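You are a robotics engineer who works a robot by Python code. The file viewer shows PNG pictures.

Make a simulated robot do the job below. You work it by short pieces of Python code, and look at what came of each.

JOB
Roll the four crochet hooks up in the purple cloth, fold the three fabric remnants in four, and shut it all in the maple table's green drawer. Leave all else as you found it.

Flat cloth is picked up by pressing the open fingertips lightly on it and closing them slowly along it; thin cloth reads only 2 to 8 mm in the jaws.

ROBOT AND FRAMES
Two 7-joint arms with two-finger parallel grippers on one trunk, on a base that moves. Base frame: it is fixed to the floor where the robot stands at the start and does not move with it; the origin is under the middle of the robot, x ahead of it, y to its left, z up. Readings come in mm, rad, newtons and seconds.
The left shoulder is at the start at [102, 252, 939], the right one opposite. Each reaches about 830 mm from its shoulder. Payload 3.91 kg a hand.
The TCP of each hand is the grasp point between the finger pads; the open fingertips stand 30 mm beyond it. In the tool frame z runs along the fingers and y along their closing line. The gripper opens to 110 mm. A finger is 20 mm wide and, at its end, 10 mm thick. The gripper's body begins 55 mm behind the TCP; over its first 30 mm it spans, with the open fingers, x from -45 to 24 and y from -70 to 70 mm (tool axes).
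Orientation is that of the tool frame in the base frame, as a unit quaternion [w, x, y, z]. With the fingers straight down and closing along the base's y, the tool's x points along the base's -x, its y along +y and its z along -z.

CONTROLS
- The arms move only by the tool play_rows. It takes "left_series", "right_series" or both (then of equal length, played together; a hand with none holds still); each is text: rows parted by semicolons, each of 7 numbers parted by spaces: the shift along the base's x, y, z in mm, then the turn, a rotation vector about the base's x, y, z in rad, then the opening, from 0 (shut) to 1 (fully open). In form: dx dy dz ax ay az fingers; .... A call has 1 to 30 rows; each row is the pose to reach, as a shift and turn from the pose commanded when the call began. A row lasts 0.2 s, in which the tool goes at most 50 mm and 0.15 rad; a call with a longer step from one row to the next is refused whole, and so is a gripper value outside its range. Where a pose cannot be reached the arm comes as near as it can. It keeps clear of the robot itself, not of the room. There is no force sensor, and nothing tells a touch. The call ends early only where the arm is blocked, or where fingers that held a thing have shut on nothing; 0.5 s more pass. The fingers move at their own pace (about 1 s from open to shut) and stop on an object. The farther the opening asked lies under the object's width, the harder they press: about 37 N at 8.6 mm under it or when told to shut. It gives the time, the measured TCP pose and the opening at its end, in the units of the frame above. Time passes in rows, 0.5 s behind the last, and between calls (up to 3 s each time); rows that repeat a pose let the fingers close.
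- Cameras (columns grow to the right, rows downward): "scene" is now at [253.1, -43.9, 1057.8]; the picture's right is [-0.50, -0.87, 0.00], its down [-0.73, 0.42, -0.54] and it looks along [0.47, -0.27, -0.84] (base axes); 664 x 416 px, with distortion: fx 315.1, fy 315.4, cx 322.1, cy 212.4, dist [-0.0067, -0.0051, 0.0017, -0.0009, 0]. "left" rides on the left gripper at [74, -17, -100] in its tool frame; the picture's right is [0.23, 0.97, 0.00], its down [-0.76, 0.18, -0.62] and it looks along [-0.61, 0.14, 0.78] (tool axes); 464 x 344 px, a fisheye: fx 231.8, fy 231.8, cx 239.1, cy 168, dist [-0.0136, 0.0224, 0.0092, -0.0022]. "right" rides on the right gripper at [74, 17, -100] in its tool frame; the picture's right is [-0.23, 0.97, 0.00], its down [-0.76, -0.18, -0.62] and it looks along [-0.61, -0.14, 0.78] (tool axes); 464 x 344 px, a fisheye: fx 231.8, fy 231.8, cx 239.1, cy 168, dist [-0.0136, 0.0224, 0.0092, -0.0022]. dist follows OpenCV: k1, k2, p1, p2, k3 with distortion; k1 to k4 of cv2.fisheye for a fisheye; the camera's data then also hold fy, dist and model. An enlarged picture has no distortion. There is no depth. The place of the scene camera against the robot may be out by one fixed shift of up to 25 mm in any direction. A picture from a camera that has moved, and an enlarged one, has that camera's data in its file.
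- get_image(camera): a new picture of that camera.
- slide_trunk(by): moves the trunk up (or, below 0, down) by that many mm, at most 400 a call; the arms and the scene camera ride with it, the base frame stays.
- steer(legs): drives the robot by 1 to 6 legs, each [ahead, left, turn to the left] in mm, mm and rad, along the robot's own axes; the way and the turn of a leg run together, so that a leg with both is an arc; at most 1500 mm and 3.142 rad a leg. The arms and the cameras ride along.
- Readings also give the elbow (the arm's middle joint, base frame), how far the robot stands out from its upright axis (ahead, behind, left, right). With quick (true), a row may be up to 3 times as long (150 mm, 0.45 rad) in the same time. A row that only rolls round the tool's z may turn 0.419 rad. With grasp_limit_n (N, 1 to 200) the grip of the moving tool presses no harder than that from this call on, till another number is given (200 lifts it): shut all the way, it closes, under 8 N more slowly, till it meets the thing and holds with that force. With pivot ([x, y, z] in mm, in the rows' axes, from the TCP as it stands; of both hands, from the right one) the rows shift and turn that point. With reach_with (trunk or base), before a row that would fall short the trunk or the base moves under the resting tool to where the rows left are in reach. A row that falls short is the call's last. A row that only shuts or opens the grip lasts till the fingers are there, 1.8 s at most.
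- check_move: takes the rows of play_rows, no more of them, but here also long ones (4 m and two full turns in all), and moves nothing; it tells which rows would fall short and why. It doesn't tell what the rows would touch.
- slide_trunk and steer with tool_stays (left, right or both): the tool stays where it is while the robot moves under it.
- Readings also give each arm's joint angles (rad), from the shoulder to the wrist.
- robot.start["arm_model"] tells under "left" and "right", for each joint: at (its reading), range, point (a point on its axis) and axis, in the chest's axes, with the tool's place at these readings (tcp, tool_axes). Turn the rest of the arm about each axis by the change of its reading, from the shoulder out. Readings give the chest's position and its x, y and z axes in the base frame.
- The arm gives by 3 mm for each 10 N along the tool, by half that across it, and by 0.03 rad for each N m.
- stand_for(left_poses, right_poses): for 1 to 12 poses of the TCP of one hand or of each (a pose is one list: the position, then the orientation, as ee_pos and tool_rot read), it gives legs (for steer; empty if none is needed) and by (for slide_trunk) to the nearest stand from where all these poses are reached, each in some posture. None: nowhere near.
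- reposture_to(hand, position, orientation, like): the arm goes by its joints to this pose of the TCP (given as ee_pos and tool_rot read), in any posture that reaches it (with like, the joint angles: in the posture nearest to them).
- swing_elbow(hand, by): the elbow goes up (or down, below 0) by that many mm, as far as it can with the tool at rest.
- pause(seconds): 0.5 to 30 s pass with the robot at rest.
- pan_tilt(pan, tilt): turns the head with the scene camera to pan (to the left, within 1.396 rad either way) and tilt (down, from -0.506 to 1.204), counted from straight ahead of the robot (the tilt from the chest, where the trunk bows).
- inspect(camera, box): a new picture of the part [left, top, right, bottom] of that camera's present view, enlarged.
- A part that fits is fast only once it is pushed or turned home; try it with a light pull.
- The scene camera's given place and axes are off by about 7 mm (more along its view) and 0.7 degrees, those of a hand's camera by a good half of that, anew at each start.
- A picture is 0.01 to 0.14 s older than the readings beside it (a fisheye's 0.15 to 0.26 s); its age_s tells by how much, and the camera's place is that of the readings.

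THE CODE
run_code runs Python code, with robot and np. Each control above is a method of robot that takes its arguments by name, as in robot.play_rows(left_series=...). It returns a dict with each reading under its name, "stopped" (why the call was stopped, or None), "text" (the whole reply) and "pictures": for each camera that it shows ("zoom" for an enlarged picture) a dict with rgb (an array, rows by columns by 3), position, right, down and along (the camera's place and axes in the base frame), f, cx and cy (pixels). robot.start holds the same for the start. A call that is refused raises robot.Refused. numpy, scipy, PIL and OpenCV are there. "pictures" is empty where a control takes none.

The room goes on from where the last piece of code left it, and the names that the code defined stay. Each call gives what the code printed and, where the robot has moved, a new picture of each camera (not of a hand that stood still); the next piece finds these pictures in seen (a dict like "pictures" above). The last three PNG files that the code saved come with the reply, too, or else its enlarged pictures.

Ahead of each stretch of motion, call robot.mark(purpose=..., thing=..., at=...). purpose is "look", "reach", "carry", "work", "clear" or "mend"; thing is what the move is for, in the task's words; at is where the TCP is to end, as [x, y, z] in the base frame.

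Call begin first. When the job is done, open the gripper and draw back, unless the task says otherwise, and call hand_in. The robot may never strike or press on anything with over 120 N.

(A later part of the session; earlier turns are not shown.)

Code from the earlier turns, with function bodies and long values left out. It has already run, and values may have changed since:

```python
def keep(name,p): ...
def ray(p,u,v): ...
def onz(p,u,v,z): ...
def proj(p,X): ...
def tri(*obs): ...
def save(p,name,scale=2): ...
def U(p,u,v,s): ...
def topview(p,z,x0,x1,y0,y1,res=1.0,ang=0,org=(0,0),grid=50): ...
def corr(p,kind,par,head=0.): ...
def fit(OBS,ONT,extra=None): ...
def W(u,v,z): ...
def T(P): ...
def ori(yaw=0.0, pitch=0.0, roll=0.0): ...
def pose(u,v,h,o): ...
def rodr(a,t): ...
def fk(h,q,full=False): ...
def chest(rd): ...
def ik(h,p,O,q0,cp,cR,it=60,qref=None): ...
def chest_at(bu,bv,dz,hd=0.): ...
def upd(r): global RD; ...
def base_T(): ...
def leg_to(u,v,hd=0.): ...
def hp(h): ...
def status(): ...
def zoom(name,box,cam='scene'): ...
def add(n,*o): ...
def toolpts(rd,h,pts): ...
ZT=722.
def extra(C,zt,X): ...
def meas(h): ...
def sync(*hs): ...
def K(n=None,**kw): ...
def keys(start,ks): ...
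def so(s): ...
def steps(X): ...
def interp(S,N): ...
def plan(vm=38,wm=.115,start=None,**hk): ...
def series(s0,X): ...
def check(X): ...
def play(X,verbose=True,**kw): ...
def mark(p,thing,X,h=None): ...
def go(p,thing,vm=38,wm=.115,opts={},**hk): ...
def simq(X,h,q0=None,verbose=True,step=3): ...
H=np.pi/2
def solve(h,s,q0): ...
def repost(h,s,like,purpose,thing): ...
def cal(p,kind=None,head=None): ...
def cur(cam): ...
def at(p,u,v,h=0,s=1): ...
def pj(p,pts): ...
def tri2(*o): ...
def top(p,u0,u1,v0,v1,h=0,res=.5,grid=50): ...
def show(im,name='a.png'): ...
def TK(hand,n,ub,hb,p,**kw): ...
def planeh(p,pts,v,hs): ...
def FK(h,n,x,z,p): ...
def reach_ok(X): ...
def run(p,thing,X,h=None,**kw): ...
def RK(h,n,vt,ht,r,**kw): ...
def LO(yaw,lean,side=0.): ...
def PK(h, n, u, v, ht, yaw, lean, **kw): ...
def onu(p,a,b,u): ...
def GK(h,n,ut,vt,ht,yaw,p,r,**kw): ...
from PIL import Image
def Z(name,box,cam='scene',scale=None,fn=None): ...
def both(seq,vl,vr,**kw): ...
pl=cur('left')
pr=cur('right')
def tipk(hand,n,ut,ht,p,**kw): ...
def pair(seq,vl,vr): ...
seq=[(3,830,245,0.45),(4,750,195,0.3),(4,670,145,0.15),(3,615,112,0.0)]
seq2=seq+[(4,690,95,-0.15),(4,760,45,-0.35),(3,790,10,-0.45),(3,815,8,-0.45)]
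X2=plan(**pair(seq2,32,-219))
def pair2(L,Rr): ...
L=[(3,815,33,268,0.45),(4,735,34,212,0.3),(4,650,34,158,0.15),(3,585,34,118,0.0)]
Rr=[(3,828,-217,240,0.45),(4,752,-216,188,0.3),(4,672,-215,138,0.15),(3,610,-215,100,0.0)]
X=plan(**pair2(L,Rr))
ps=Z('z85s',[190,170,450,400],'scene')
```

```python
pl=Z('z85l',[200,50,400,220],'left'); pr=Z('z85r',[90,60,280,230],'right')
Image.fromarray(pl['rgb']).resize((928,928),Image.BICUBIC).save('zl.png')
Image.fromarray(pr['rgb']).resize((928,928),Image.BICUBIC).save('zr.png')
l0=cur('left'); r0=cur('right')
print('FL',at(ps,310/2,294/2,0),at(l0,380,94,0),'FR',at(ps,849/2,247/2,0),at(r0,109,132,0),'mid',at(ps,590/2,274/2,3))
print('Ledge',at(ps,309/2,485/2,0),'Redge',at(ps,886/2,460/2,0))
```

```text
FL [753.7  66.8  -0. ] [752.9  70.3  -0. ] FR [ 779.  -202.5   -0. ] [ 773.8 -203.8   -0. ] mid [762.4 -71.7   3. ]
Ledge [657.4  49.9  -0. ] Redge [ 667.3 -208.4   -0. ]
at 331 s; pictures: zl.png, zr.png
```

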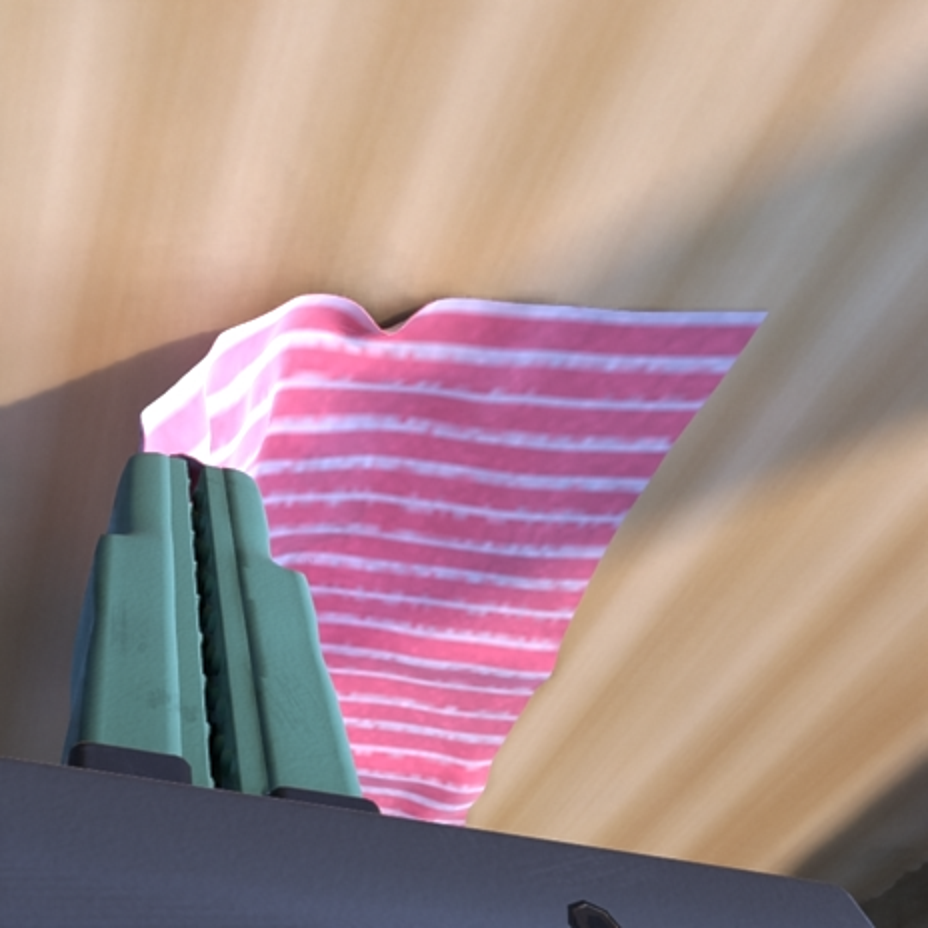

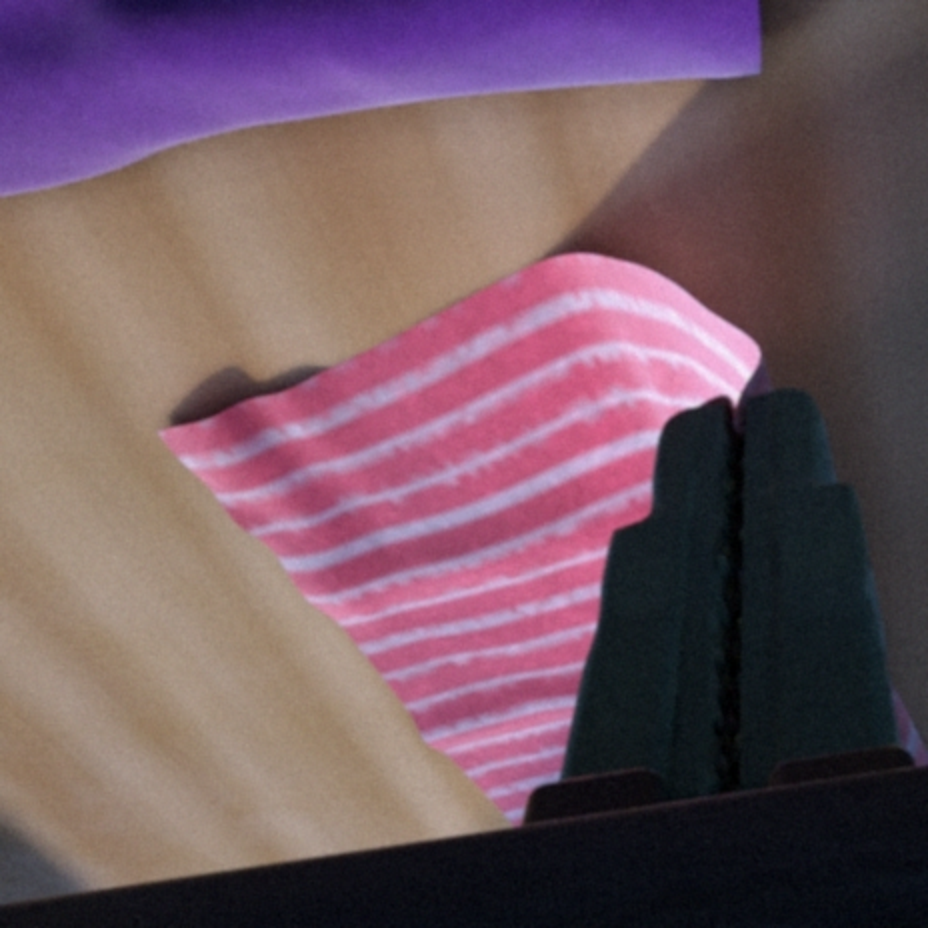

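```python
L=[(3,645,42,108,0.15),(3,702,50,76,0.4),(3,738,54,38,0.6)]
Rr=[(3,662,-207,98,0.15),(3,715,-199,72,0.4),(3,750,-195,40,0.6)]
X=plan(**pair2(L,Rr))
run('work','pink remnant: first fold',X,'right')
status()
ps=Z('z86s',[190,170,450,400],'scene')
Image.fromarray(ps['rgb']).resize((1328,830),Image.BICUBIC).save('zs.png')
pl=Z('z86l',[110,50,340,230],'left'); pr=Z('z86r',[140,50,350,230],'right')
Image.fromarray(pl['rgb']).resize((928,928),Image.BICUBIC).save('zl.png')
Image.fromarray(pr['rgb']).resize((928,928),Image.BICUBIC).save('zr.png')
```

```text
left n 9 cmd [721.1  54.   58.5] err [ 0.1  0.6 -0.3] [-0.     0.001  0.001] w 1.6 q [ 1.82  0.72 -1.92  2.21  0.48 -1.35  0.18]
right n 9 cmd [ 733.1 -195.    63.2] err [-0.1  0.4  1.2] [ 0.004 -0.     0.001] w 1.8 q [ 1.67  0.53 -1.7   2.09  0.49 -1.5   0.09]
t 333.0 stopped None base [ 266.138 -103.063   -0.004] chest [250.0, -220.8, 1122.9] out [490.0, 300.0, 520.0, 460.0]
left [721.1  54.6  58.2] yaw,pitch,roll [-1.571  0.601  0.001] w 1.6 q [1.824, 0.719, -1.925, 2.206, 0.476, -1.349, 0.183] elb [ 593.  346. 1037.]
right [ 733.  -194.6   64.4] yaw,pitch,roll [1.575 0.6   0.001] w 1.8 q [1.669, 0.532, -1.705, 2.091, 0.494, -1.499, 0.089] elb [ 610. -499.  991.]
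at 333 s; pictures: scene, right, left, zs.png, zl.png, zr.png
```

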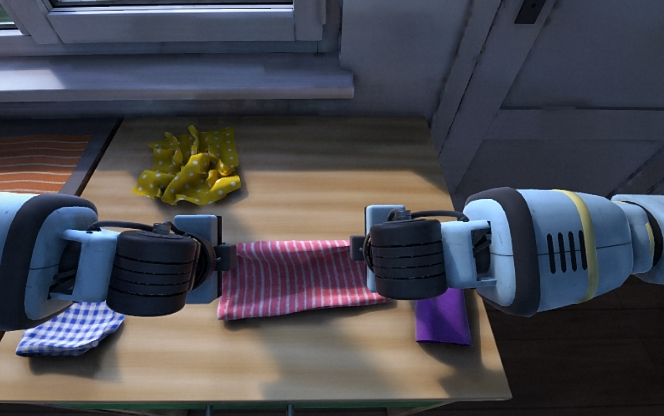

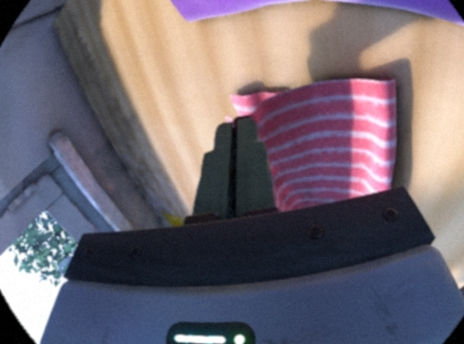

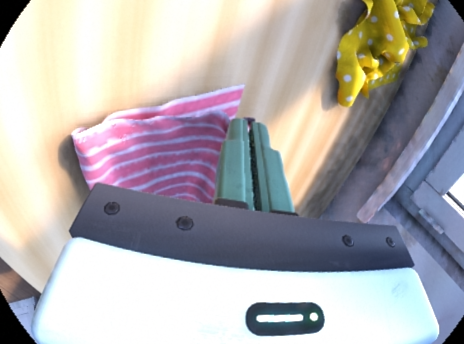

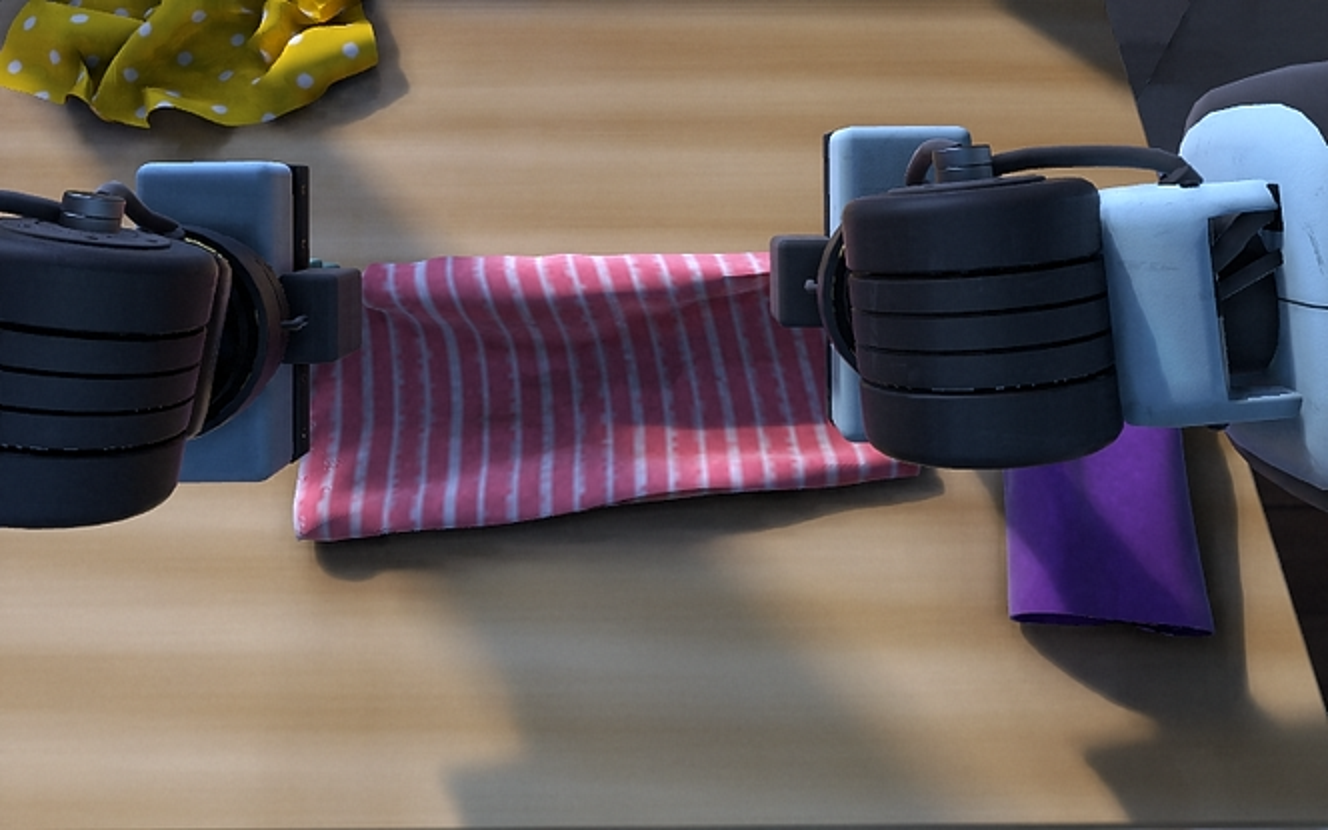

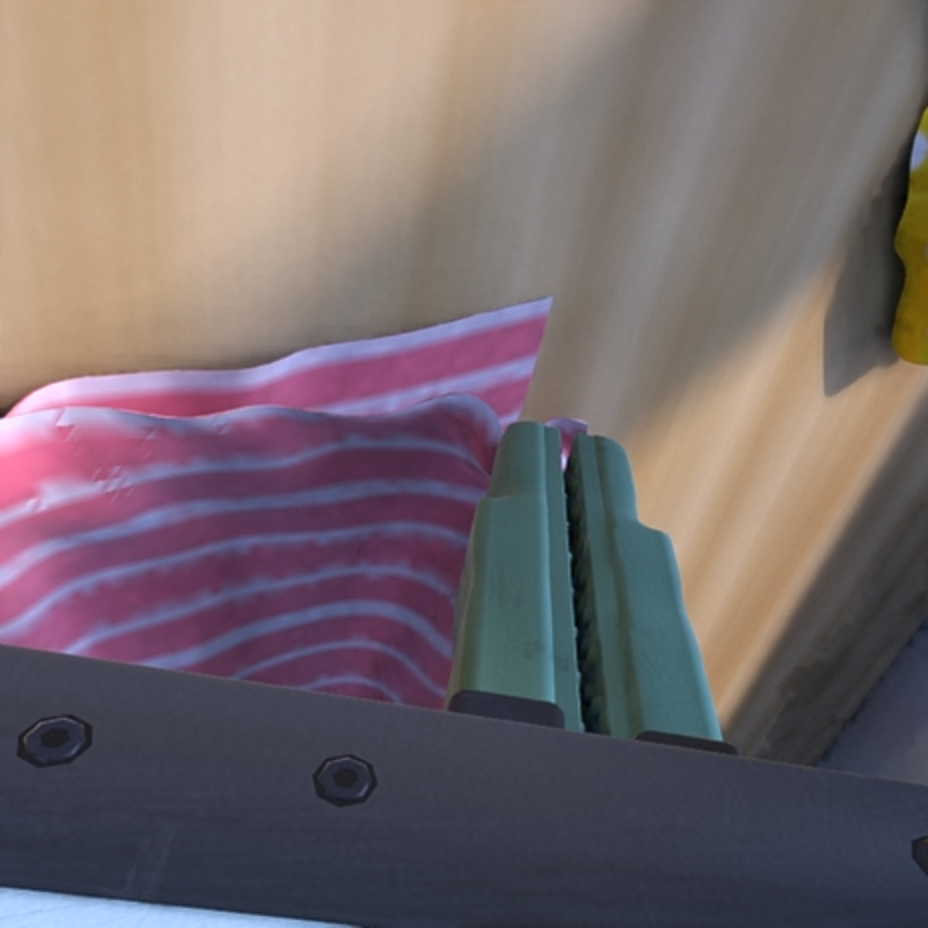

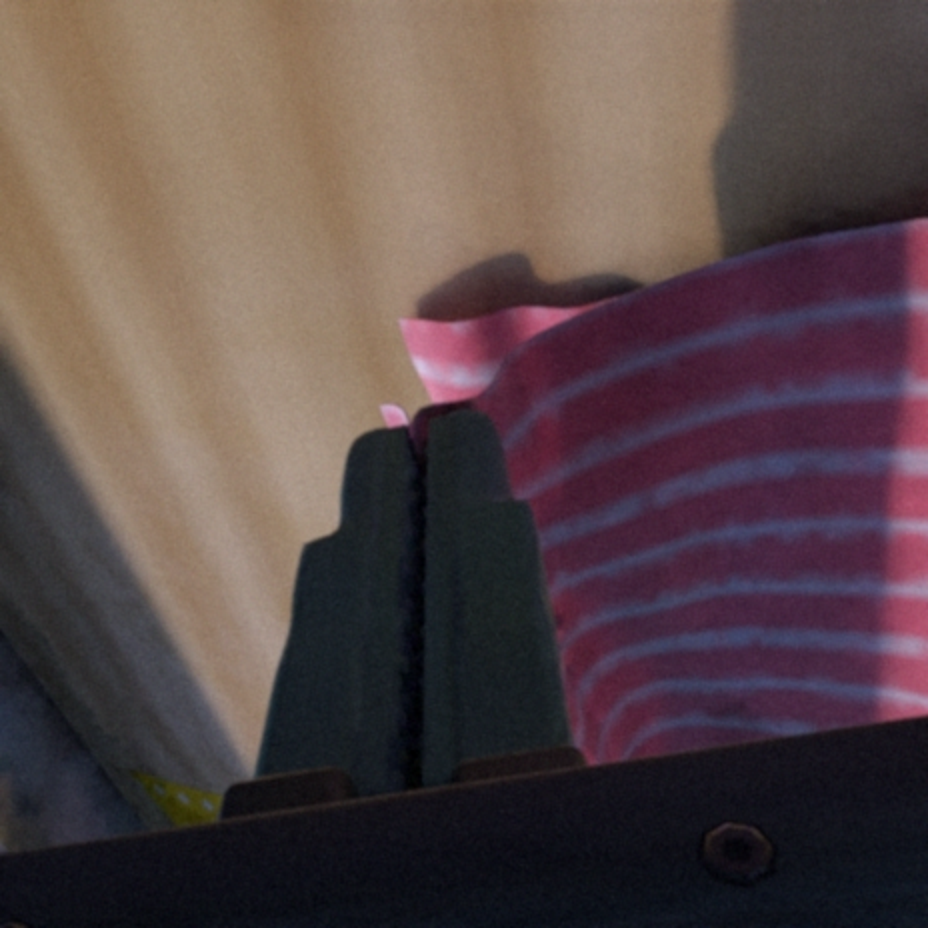

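```python
print('FL',at(pl,552/2,297/2,0),'FR',at(pr,400/2,319/2,0), 'tailR',[at(pr,381/2,406/2,h) for h in (20,30,40)])
print('F1L',at(ps,297/2,538/2,6),'F1R',at(ps,917/2,474/2,6),'F1mid',at(ps,600/2,508/2,4))
print('topedge',[[at(ps,x/2,y/2,h) for h in (20,30,40)] for x,y in ((440,257),(600,254),(760,252))])
print('left side top',at(pl,300/2,408/2,15),'bottom',at(pl,300/2,352/2,2))
```

```text
FL [757.5  76.1  -0. ] FR [ 783.  -202.4   -0. ] tailR [array([ 776. , -193.9,   20. ]), array([ 766.2, -200.1,   30. ]), array([ 756.5, -206.4,   40. ])]
F1L [632.3  49.    6. ] F1R [ 658.7 -220.3    6. ] F1mid [645.1 -80.3   4. ]
topedge [[array([762.7,   0.1,  20. ]), array([756.8,  -2.2,  30. ]), array([751. ,  -4.5,  40. ])], [array([763.9, -77.5,  20. ]), array([758. , -78.2,  30. ]), array([752.1, -78.9,  40. ])], [array([ 764.5, -155.3,   20. ]), array([ 758.6, -154.4,   30. ]), array([ 752.7, -153.5,   40. ])]]
left side top [696.7  62.9  15. ] bottom [701.6  66.8   2. ]
at 333 s; pictures: none, as the robot has not moved
```

```python
L=[(3,735,60,11,0.55),(2,738,60,14,0.55,dict(g=14)),(3,765,62,13,0.5),(3,765,66,70,0.3,dict(g=30))]
Rr=[(3,748,-189,11,0.55),(2,751,-189,14,0.55,dict(g=14)),(3,786,-187,13,0.5),(3,786,-195,70,0.3,dict(g=30))]
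X=plan(**pair2(L,Rr))
run('work','pink remnant: first fold',X,'right')
status()
ps=Z('z87s',[190,170,450,400],'scene')
Image.fromarray(ps['rgb']).resize((1328,830),Image.BICUBIC).save('zs.png')
pl=Z('z87l',[90,40,320,220],'left'); pr=Z('z87r',[170,40,400,220],'right')
Image.fromarray(pl['rgb']).resize((928,928),Image.BICUBIC).save('zl.png')
Image.fromarray(pr['rgb']).resize((928,928),Image.BICUBIC).save('zr.png')
```

```text
left n 11 cmd [756.1  66.   94.4] err [-0.4 -0.2  0.5] [-0.003  0.002 -0.002] w 29.6 q [ 1.98  0.73 -1.83  2.02  1.05 -1.26 -0.15]
right n 11 cmd [ 777.1 -195.    97.1] err [-0.5  0.4  0.2] [-0.    -0.001  0.002] w 30.4 q [ 1.78  0.5  -1.56  1.85  0.99 -1.46 -0.19]
t 335.7 stopped None base [ 266.086 -103.194   -0.004] chest [250.0, -220.9, 1123.7] out [550.0, 300.0, 520.0, 440.0]
left [755.7  65.8  94.9] yaw,pitch,roll [-1.574  0.302 -0.002] w 29.6 q [1.979, 0.726, -1.827, 2.025, 1.054, -1.257, -0.15] elb [ 602.  347. 1081.]
right [ 776.7 -194.6   97.3] yaw,pitch,roll [1.57  0.299 0.002] w 30.4 q [1.775, 0.497, -1.557, 1.852, 0.99, -1.457, -0.188] elb [ 627. -488. 1025.]
at 336 s; pictures: scene, right, left, zs.png, zl.png, zr.png
```

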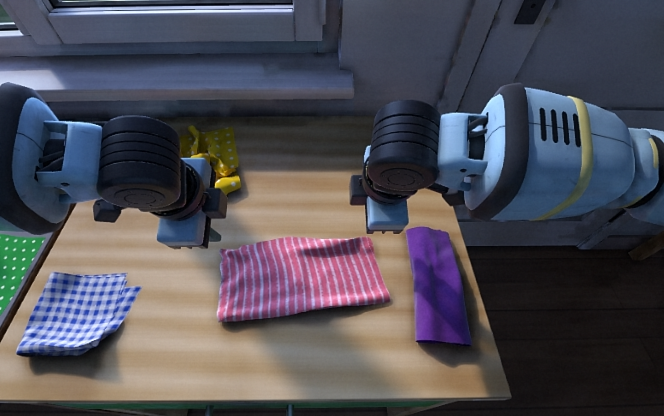

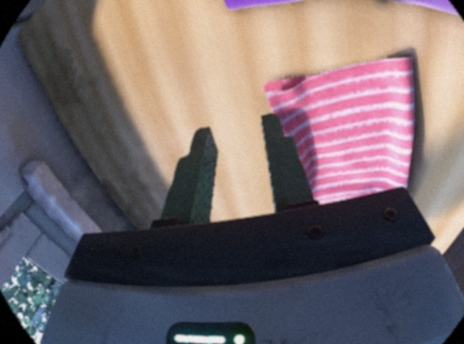

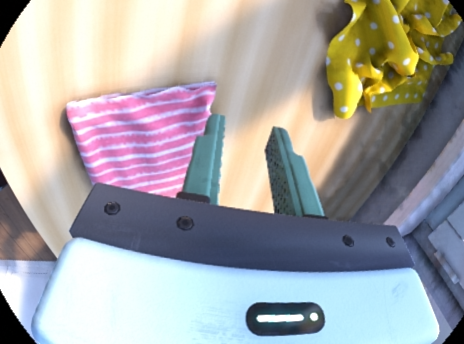

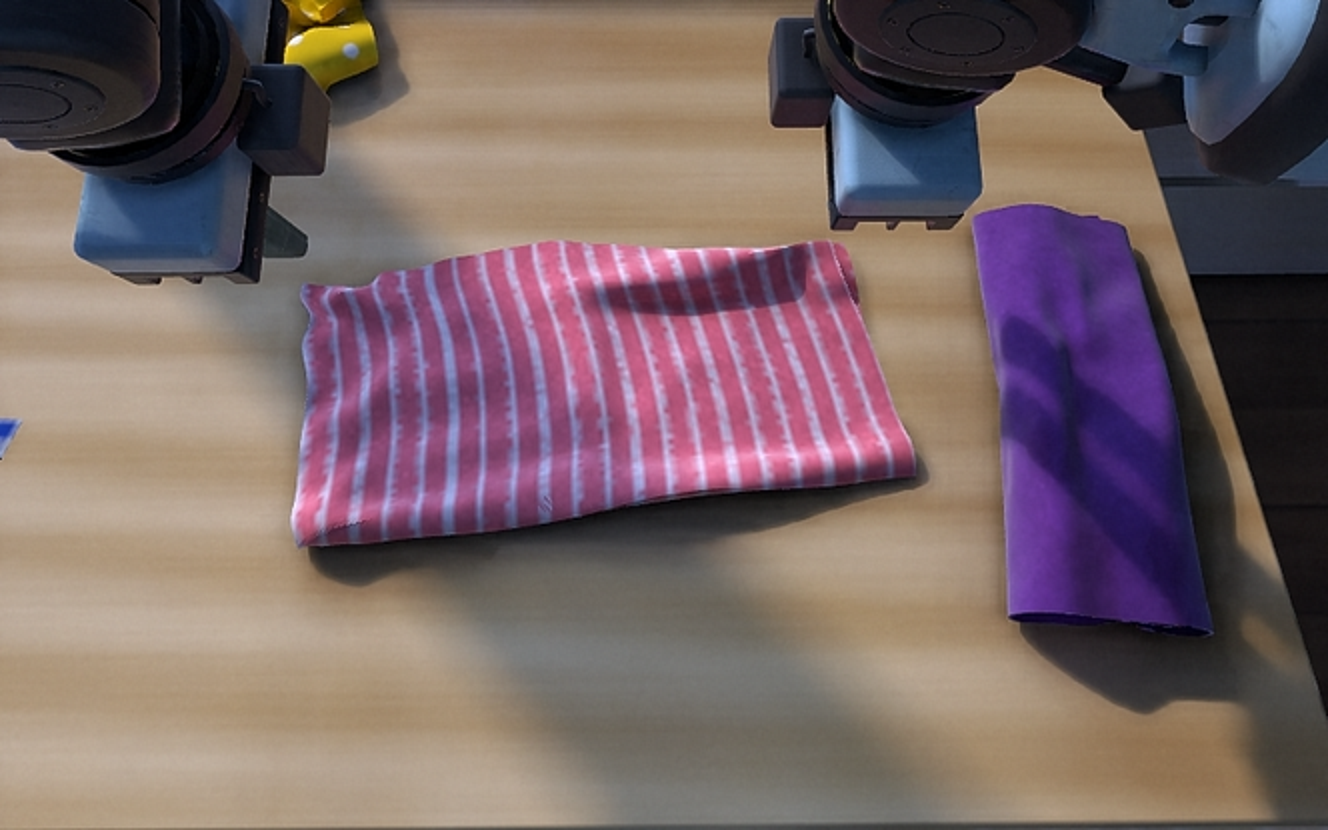

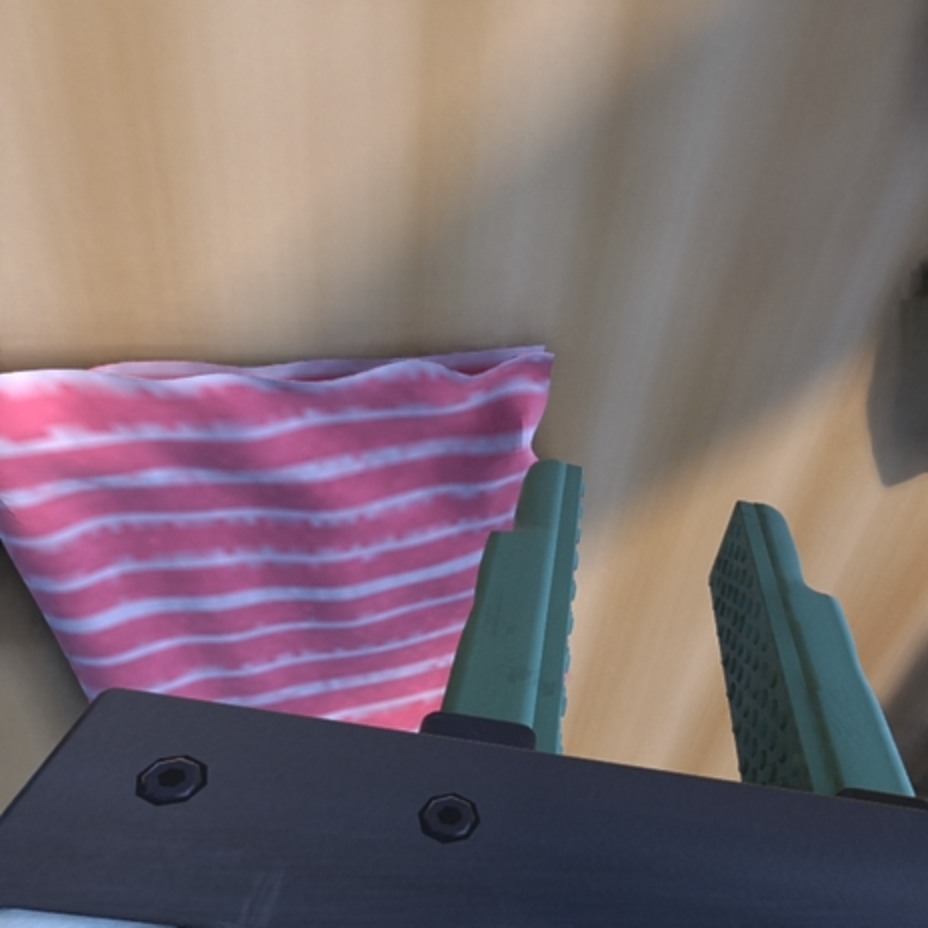

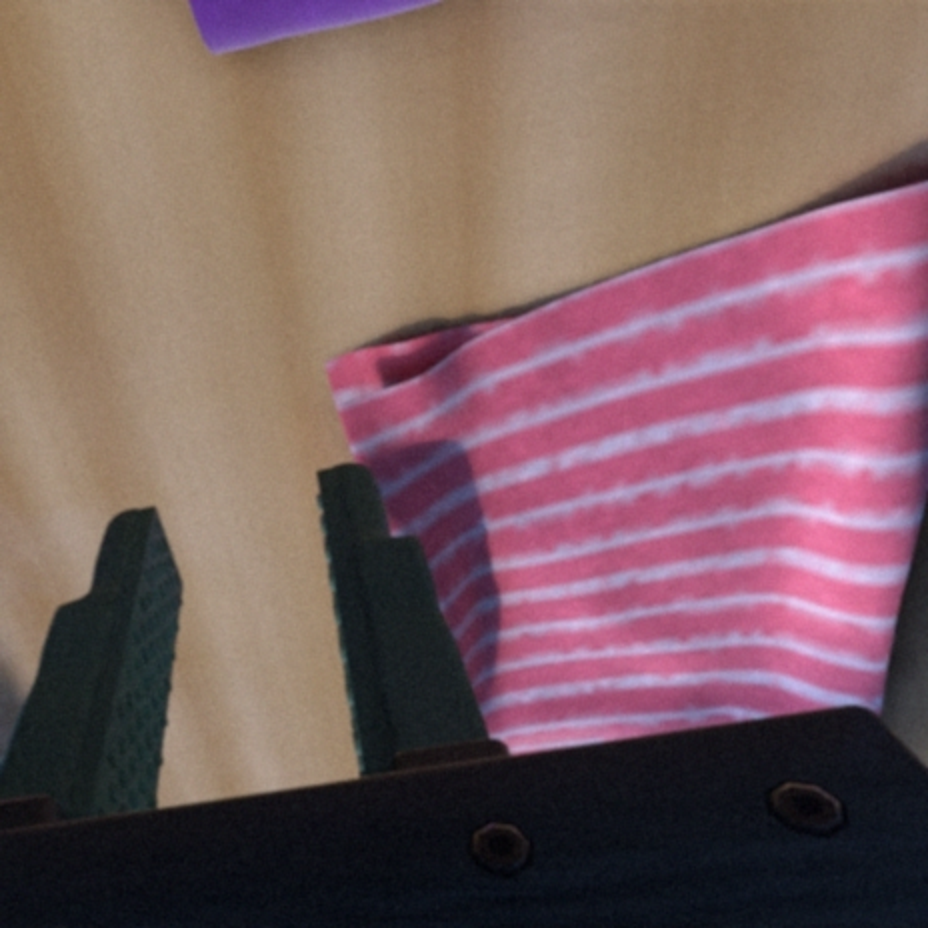

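```python
robot.mark(purpose='reach',thing='pink remnant: left end of the strip',at=[float(x) for x in W(697,37,ZT+60)])
r=robot.steer(legs=[leg_to(265,40)])
upd(r); sync(); status()
X=plan(right=[K(7,u=715,v=5,h=88,yaw=0.8,pitch=0.1,g=36),K(6,u=697,v=36,h=58,yaw=0.18,pitch=0,roll=0,g=41)],
       left=[K(13,u=770,v=290,h=130,pitch=0.2,yaw=-1.4,g=26)])
run('reach','pink remnant: left end of the strip',X,'right')
status()
pr=Z('z88r',[120,10,380,230],'right')
Image.fromarray(pr['rgb']).resize((928,928),Image.BICUBIC).save('zr.png')
show(top(pr,600,800,-60,120,1,0.22,20),'a.png')
```

```text
t 337.6 stopped None base [266.115  39.642   0.002] chest [304.4, -90.5, 1123.4] out [550.0, 300.0, 520.0, 440.0]
left [753.4 209.1  94.6] yaw,pitch,roll [-1.568  0.305 -0.   ] w 29.6 q [1.977, 0.726, -1.827, 2.023, 1.052, -1.257, -0.15] elb [ 597.  490. 1081.]
right [775.8 -51.1  97.2] yaw,pitch,roll [1.573 0.301 0.005] w 30.4 q [1.775, 0.497, -1.557, 1.85, 0.988, -1.457, -0.187] elb [ 627. -344. 1025.]
right n 19 cmd [697.  36.  58.] err [-0.2  0.8 -0. ] [-0.003 -0.001 -0.002] w 39.2 q [ 1.5   0.23 -1.35  1.71  1.03 -1.72  1.21]
left n 19 cmd [770. 290. 130.] err [ 0.5  1.3 -0.2] [-0.004 -0.004  0.001] w 26.6 q [ 2.05  0.91 -1.78  1.95  1.29 -1.27 -0.31]
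t 341.8 stopped None base [266.1    40.18    0.002] chest [304.9, -89.1, 1124.3] out [550.0, 300.0, 570.0, 360.0]
left [770.5 291.3 129.8] yaw,pitch,roll [-1.404  0.196  0.   ] w 26.6 q [2.046, 0.911, -1.777, 1.953, 1.293, -1.274, -0.311] elb [ 558.  537. 1103.]
right [696.8  36.8  58. ] yaw,pitch,roll [ 0.177 -0.001 -0.002] w 39.2 q [1.501, 0.227, -1.347, 1.714, 1.03, -1.717, 1.208] elb [ 615. -259.  942.]
at 342 s; pictures: scene, right, left, zr.png, a.png
```

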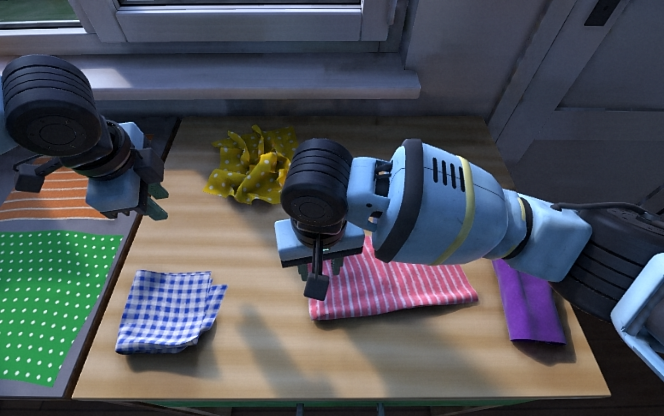

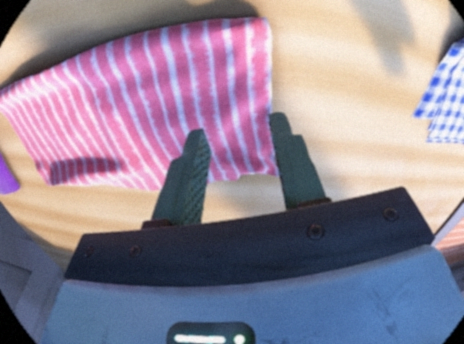

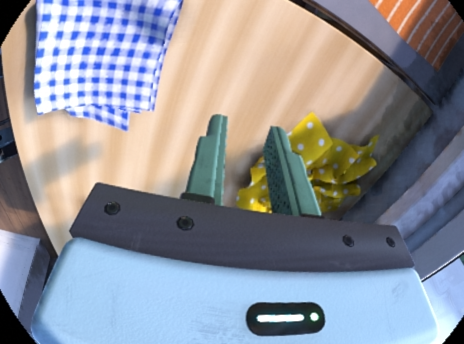

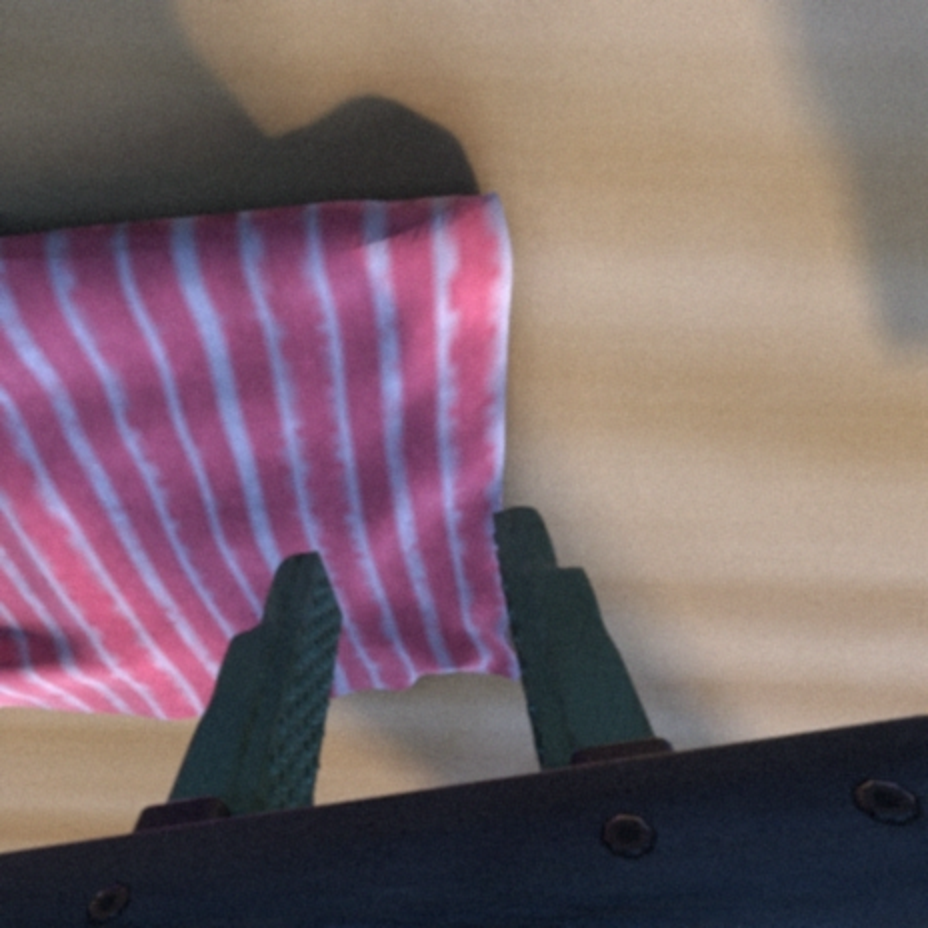

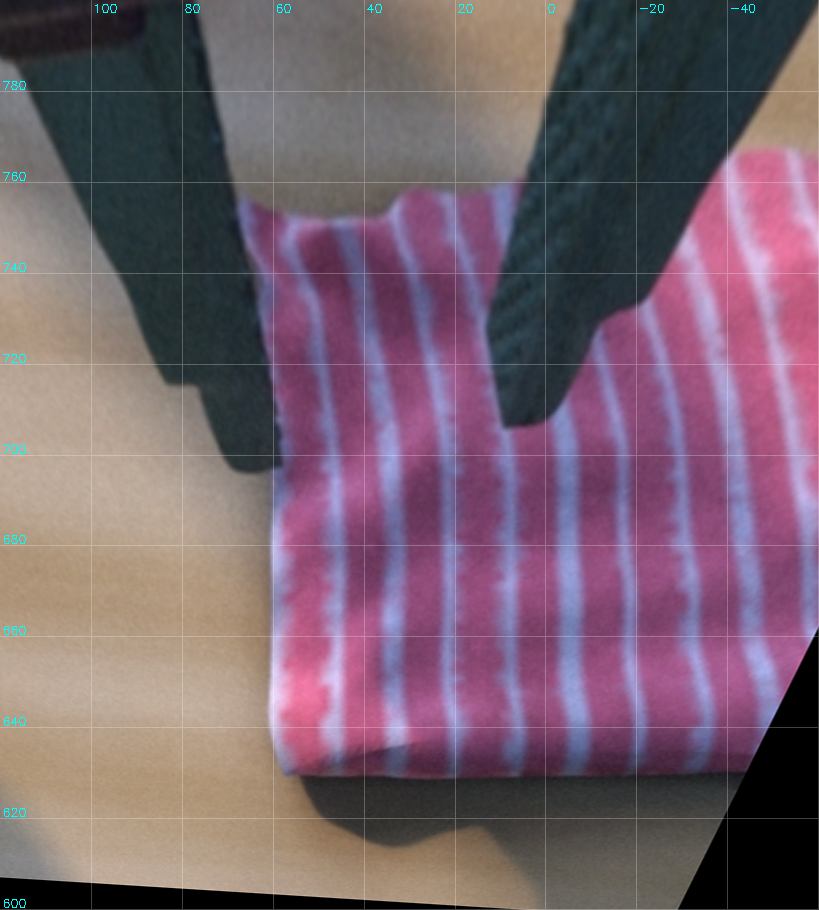

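```python
X=plan(right=[K(2,u=694,v=34,h=36,yaw=0.1,g=41),K(2,h=25),K(1),K(6,g=8),K(1,g=0),K(3,v=22,h=72)])
run('work','pink remnant: second fold',X,'right',grasp_limit_n=12)
status()
pr=Z('z89r',[120,10,380,230],'right')
Image.fromarray(pr['rgb']).resize((928,928),Image.BICUBIC).save('zr.png')
pl=Z('z89l',[60,100,260,250],'left')
Image.fromarray(pl['rgb']).resize((928,928),Image.BICUBIC).save('zl.png')
```

```text
right n 15 cmd [694.  22.  72.] err [-0.1  1.4  0.3] [-0.001  0.001 -0.002] w 2.4 q [ 1.51  0.27 -1.32  1.78  1.05 -1.75  1.3 ]
t 347.1 stopped None base [266.008  40.14    0.002] chest [304.8, -89.2, 1123.4] out [550.0, 300.0, 570.0, 370.0]
left [770.2 291.4 130.3] yaw,pitch,roll [-1.404  0.196  0.   ] w 26.6 q [2.051, 0.913, -1.775, 1.955, 1.295, -1.278, -0.309] elb [ 558.  537. 1103.]
right [693.9  23.4  72.3] yaw,pitch,roll [ 0.099  0.001 -0.002] w 2.4 q [1.508, 0.269, -1.319, 1.78, 1.049, -1.752, 1.299] elb [ 615. -272.  944.]
at 347 s; pictures: scene, right, zr.png, zl.png
```

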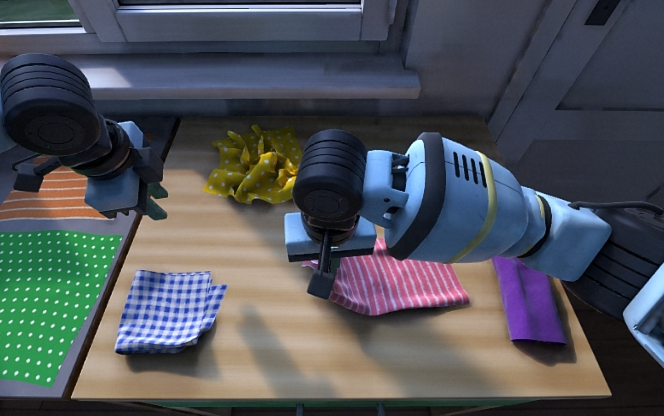

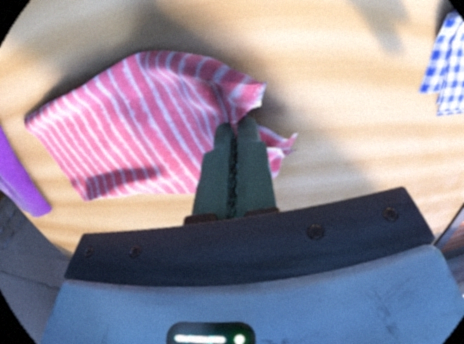

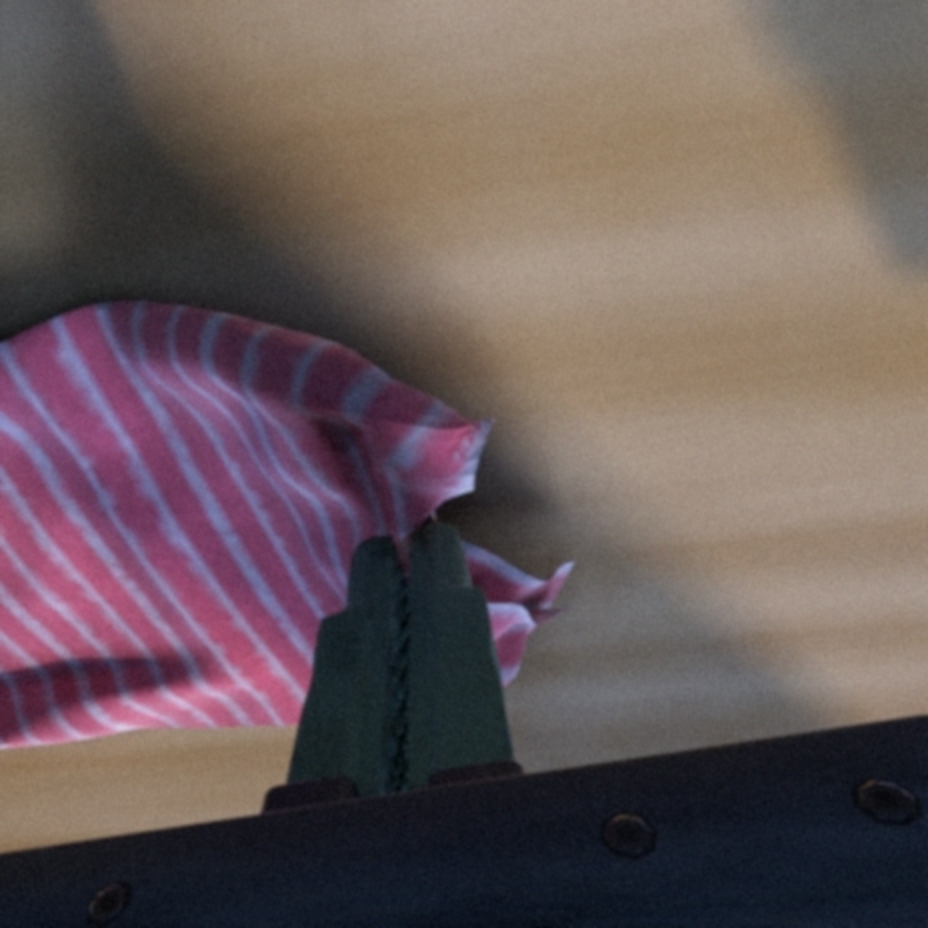

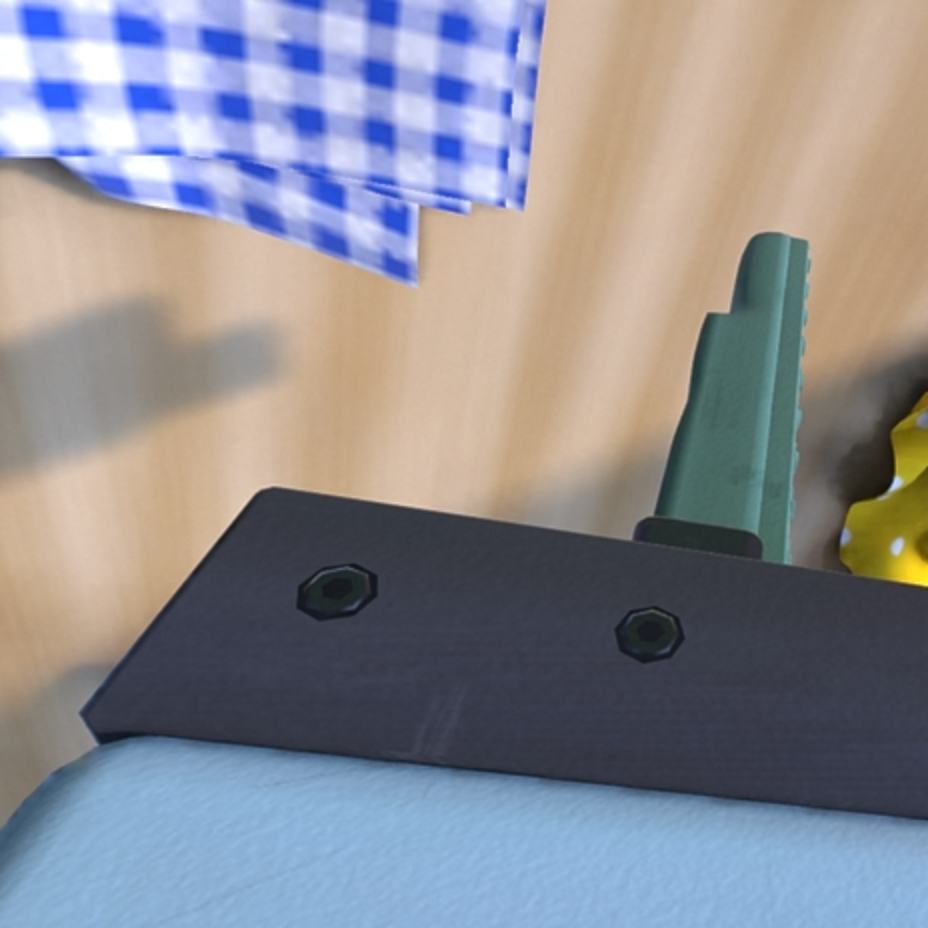

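```python
X=plan(right=[GK('right',3,697,-18,76,0.1,0,0.05),GK('right',4,701,-80,82,0.1,0,0.3),GK('right',3,704,-122,60,0.1,0,0.5)])
run('work','pink remnant: second fold',X,'right')
status()
pr=Z('z90r',[100,10,380,230],'right')
Image.fromarray(pr['rgb']).resize((928,928),Image.BICUBIC).save('zr.png')
ps=Z('z90s',[330,210,510,350],'scene')
Image.fromarray(ps['rgb']).resize((1328,830),Image.BICUBIC).save('zs.png')
```

```text
right n 10 cmd [ 704.  -136.4   84.7] err [0.5 0.7 0.7] [ 0.001 -0.002 -0.002] w 2.2 q [ 1.24  0.89 -0.97  2.    1.39 -1.28  0.79]
t 349.8 stopped None base [266.048  40.048   0.002] chest [304.8, -89.2, 1123.6] out [550.0, 300.0, 570.0, 570.0]
left [770.2 291.5 130.2] yaw,pitch,roll [-1.404  0.196  0.   ] w 26.6 q [2.049, 0.913, -1.775, 1.955, 1.295, -1.276, -0.309] elb [ 558.  537. 1103.]
right [ 704.5 -135.7   85.4] yaw,pitch,roll [ 0.101 -0.002  0.498] w 2.2 q [1.236, 0.894, -0.97, 2.0, 1.391, -1.278, 0.794] elb [ 499. -456.  956.]
at 350 s; pictures: scene, right, zr.png, zs.png
```

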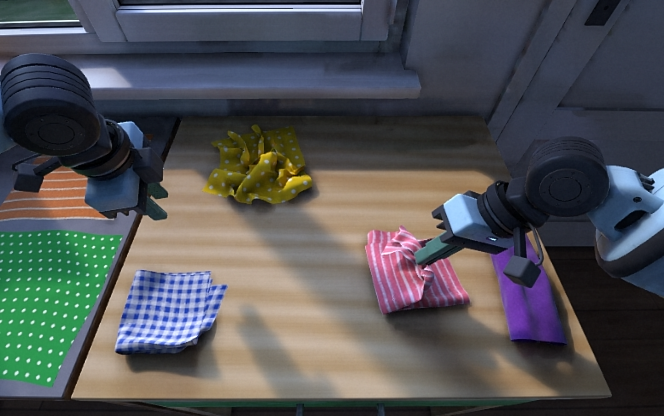

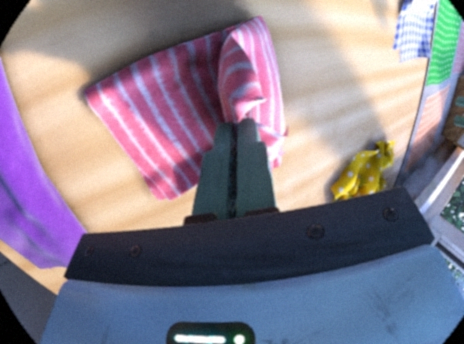

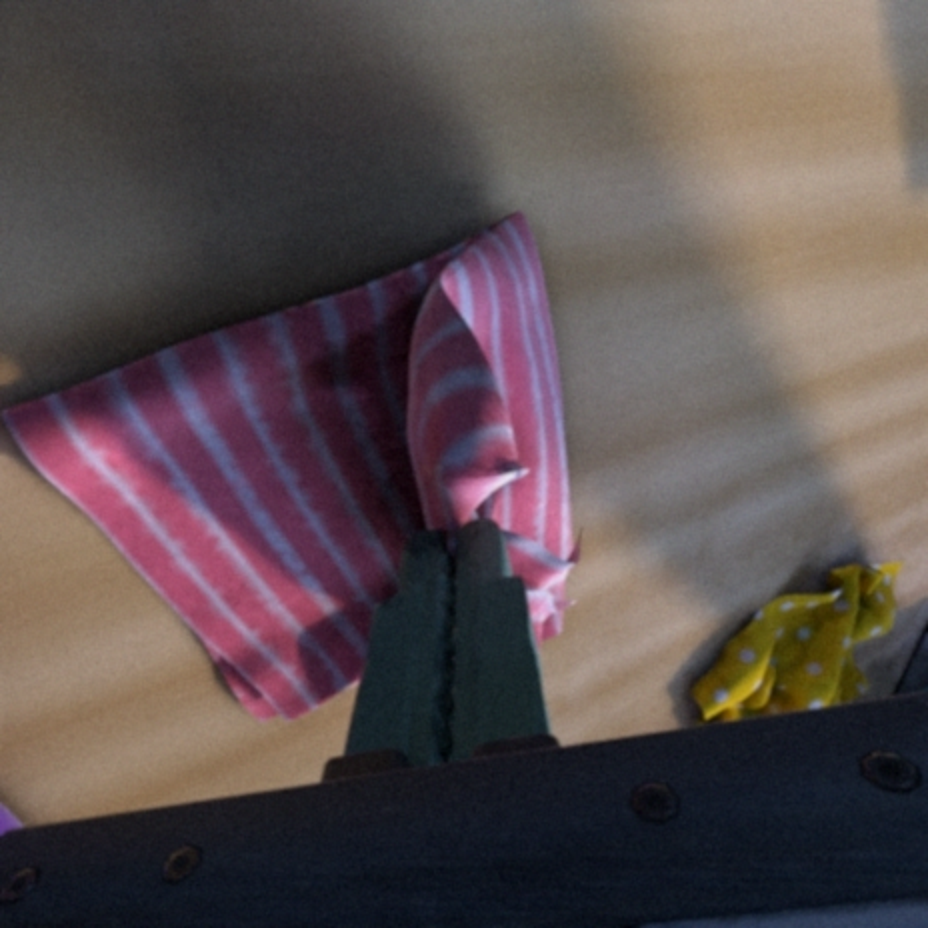

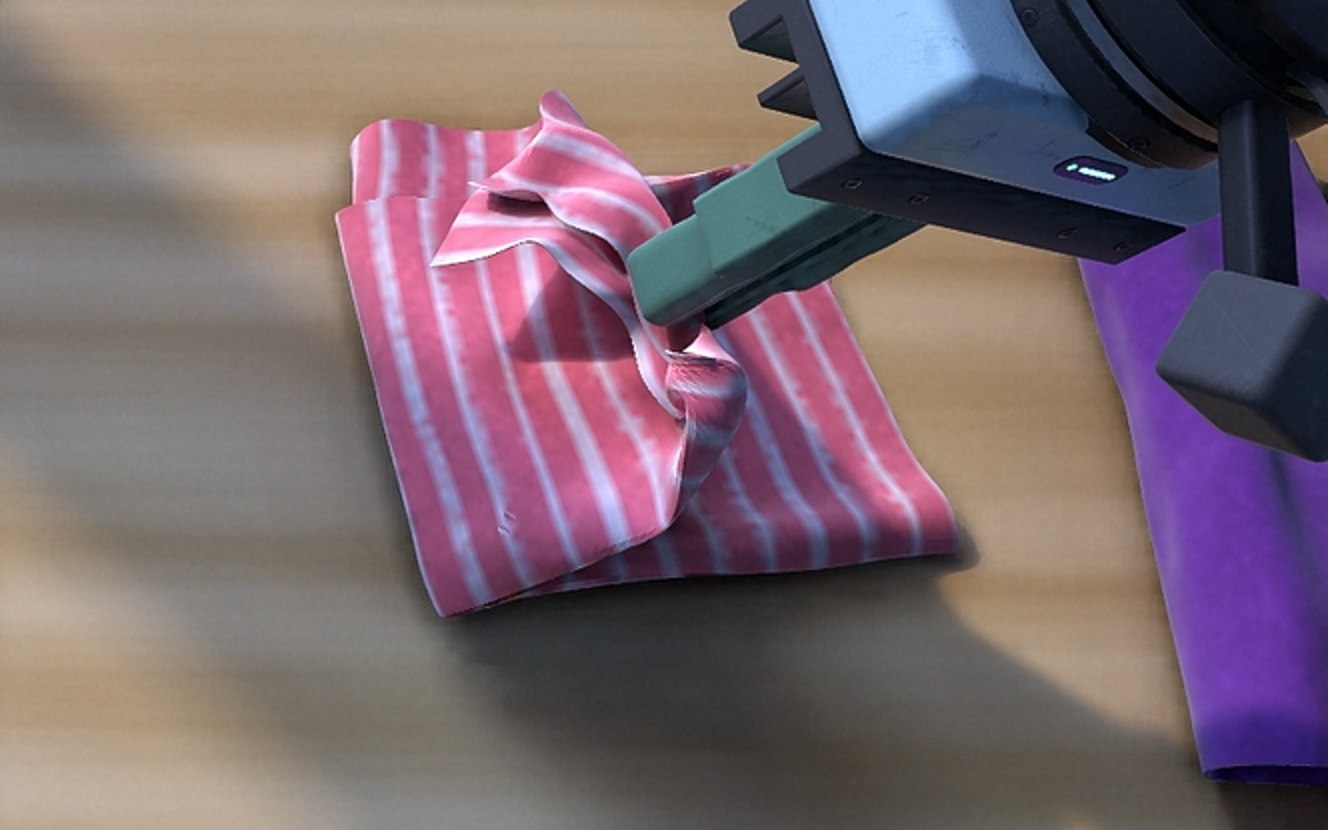

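```python
for n,xy in dict(F2n=(443,615),F2f_out=(336,213),F2f_in=(352,150),Rn=(958,553),Rmid=(832,283)).items():
    print(n,[at(ps,xy[0]/2,xy[1]/2,h) for h in (0,8,16)])
print('Rn',at(pr,2,411/2,4),'Rf',at(pr,262/2,720/2,1),at(pr,292/2,718/2,3),'F2n',tri2((pr,520/2,211/2),(ps,443/2,615/2)))
print('C1',tri2((pr,580/2,527/2),(ps,430/2,265/2)),'F1end',tri2((pr,528/2,470/2),(ps,668/2,355/2)))
```

```text
F2n [array([639.5, -63.5,  -0. ]), array([637. , -61.9,   8. ]), array([634.4, -60.4,  16. ])]
F2f_out [array([762.2, -44.7,  -0. ]), array([757.7, -43.4,   8. ]), array([753.2, -42.2,  16. ])]
F2f_in [array([784.7, -51.5,  -0. ]), array([779.8, -50.1,   8. ]), array([774.9, -48.8,  16. ])]
Rn [array([ 656.3, -205.5,   -0. ]), array([ 653.4, -201.7,    8. ]), array([ 650.6, -197.8,   16. ])]
Rmid [array([ 738.2, -190.4,   -0. ]), array([ 734.1, -186.8,    8. ]), array([ 729.9, -183.3,   16. ])]
Rn [ 657.5 -203.9    4. ] Rf [ 775.5 -185.4    1. ] [ 779.  -175.3    3. ] F2n (array([637.9, -62. ,   6.8]), array([0.6, 0.6]))
C1 (array([725.6, -64. ,  36.1]), array([0.3, 0.3])) F1end (array([ 678.9, -110.8,   78.2]), array([0.7, 0.7]))
at 350 s; pictures: none, as the robot has not moved
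```

```python
X=plan(right=[GK('right',3,713,-151,16,0.1,0,0.55),GK('right',2,713,-153,17,0.1,0,0.45,g=14),GK('right',3,716,-178,11,0.1,0,0.2),GK('right',3,719,-212,9,0.1,0,0.15),GK('right',3,719,-218,62,0.1,0,0.3,g=20)])
run('work','pink remnant: second fold',X,'right')
status()
pr=Z('z91r',[170,10,420,230],'right')
Image.fromarray(pr['rgb']).resize((928,928),Image.BICUBIC).save('zr.png')
ps=Z('z91s',[330,210,510,350],'scene')
Image.fromarray(ps['rgb']).resize((1328,830),Image.BICUBIC).save('zs.png')
```

```text
right n 14 cmd [ 719.  -226.9   89.1] err [-0.4  1.   0. ] [ 0.002  0.003 -0.002] w 20.6 q [ 1.29  1.02 -0.97  1.95  1.39 -1.4   0.69]
t 353.3 stopped None base [266.1    40.18    0.002] chest [304.8, -89.1, 1123.8] out [550.0, 300.0, 570.0, 600.0]
left [770.2 291.5 130. ] yaw,pitch,roll [-1.404  0.196  0.   ] w 26.6 q [2.049, 0.913, -1.775, 1.955, 1.295, -1.276, -0.309] elb [ 558.  537. 1103.]
right [ 718.6 -225.8   89.1] yaw,pitch,roll [0.102 0.003 0.298] w 20.6 q [1.292, 1.023, -0.972, 1.951, 1.389, -1.405, 0.689] elb [ 484. -483.  989.]
at 353 s; pictures: scene, right, zr.png, zs.png
```

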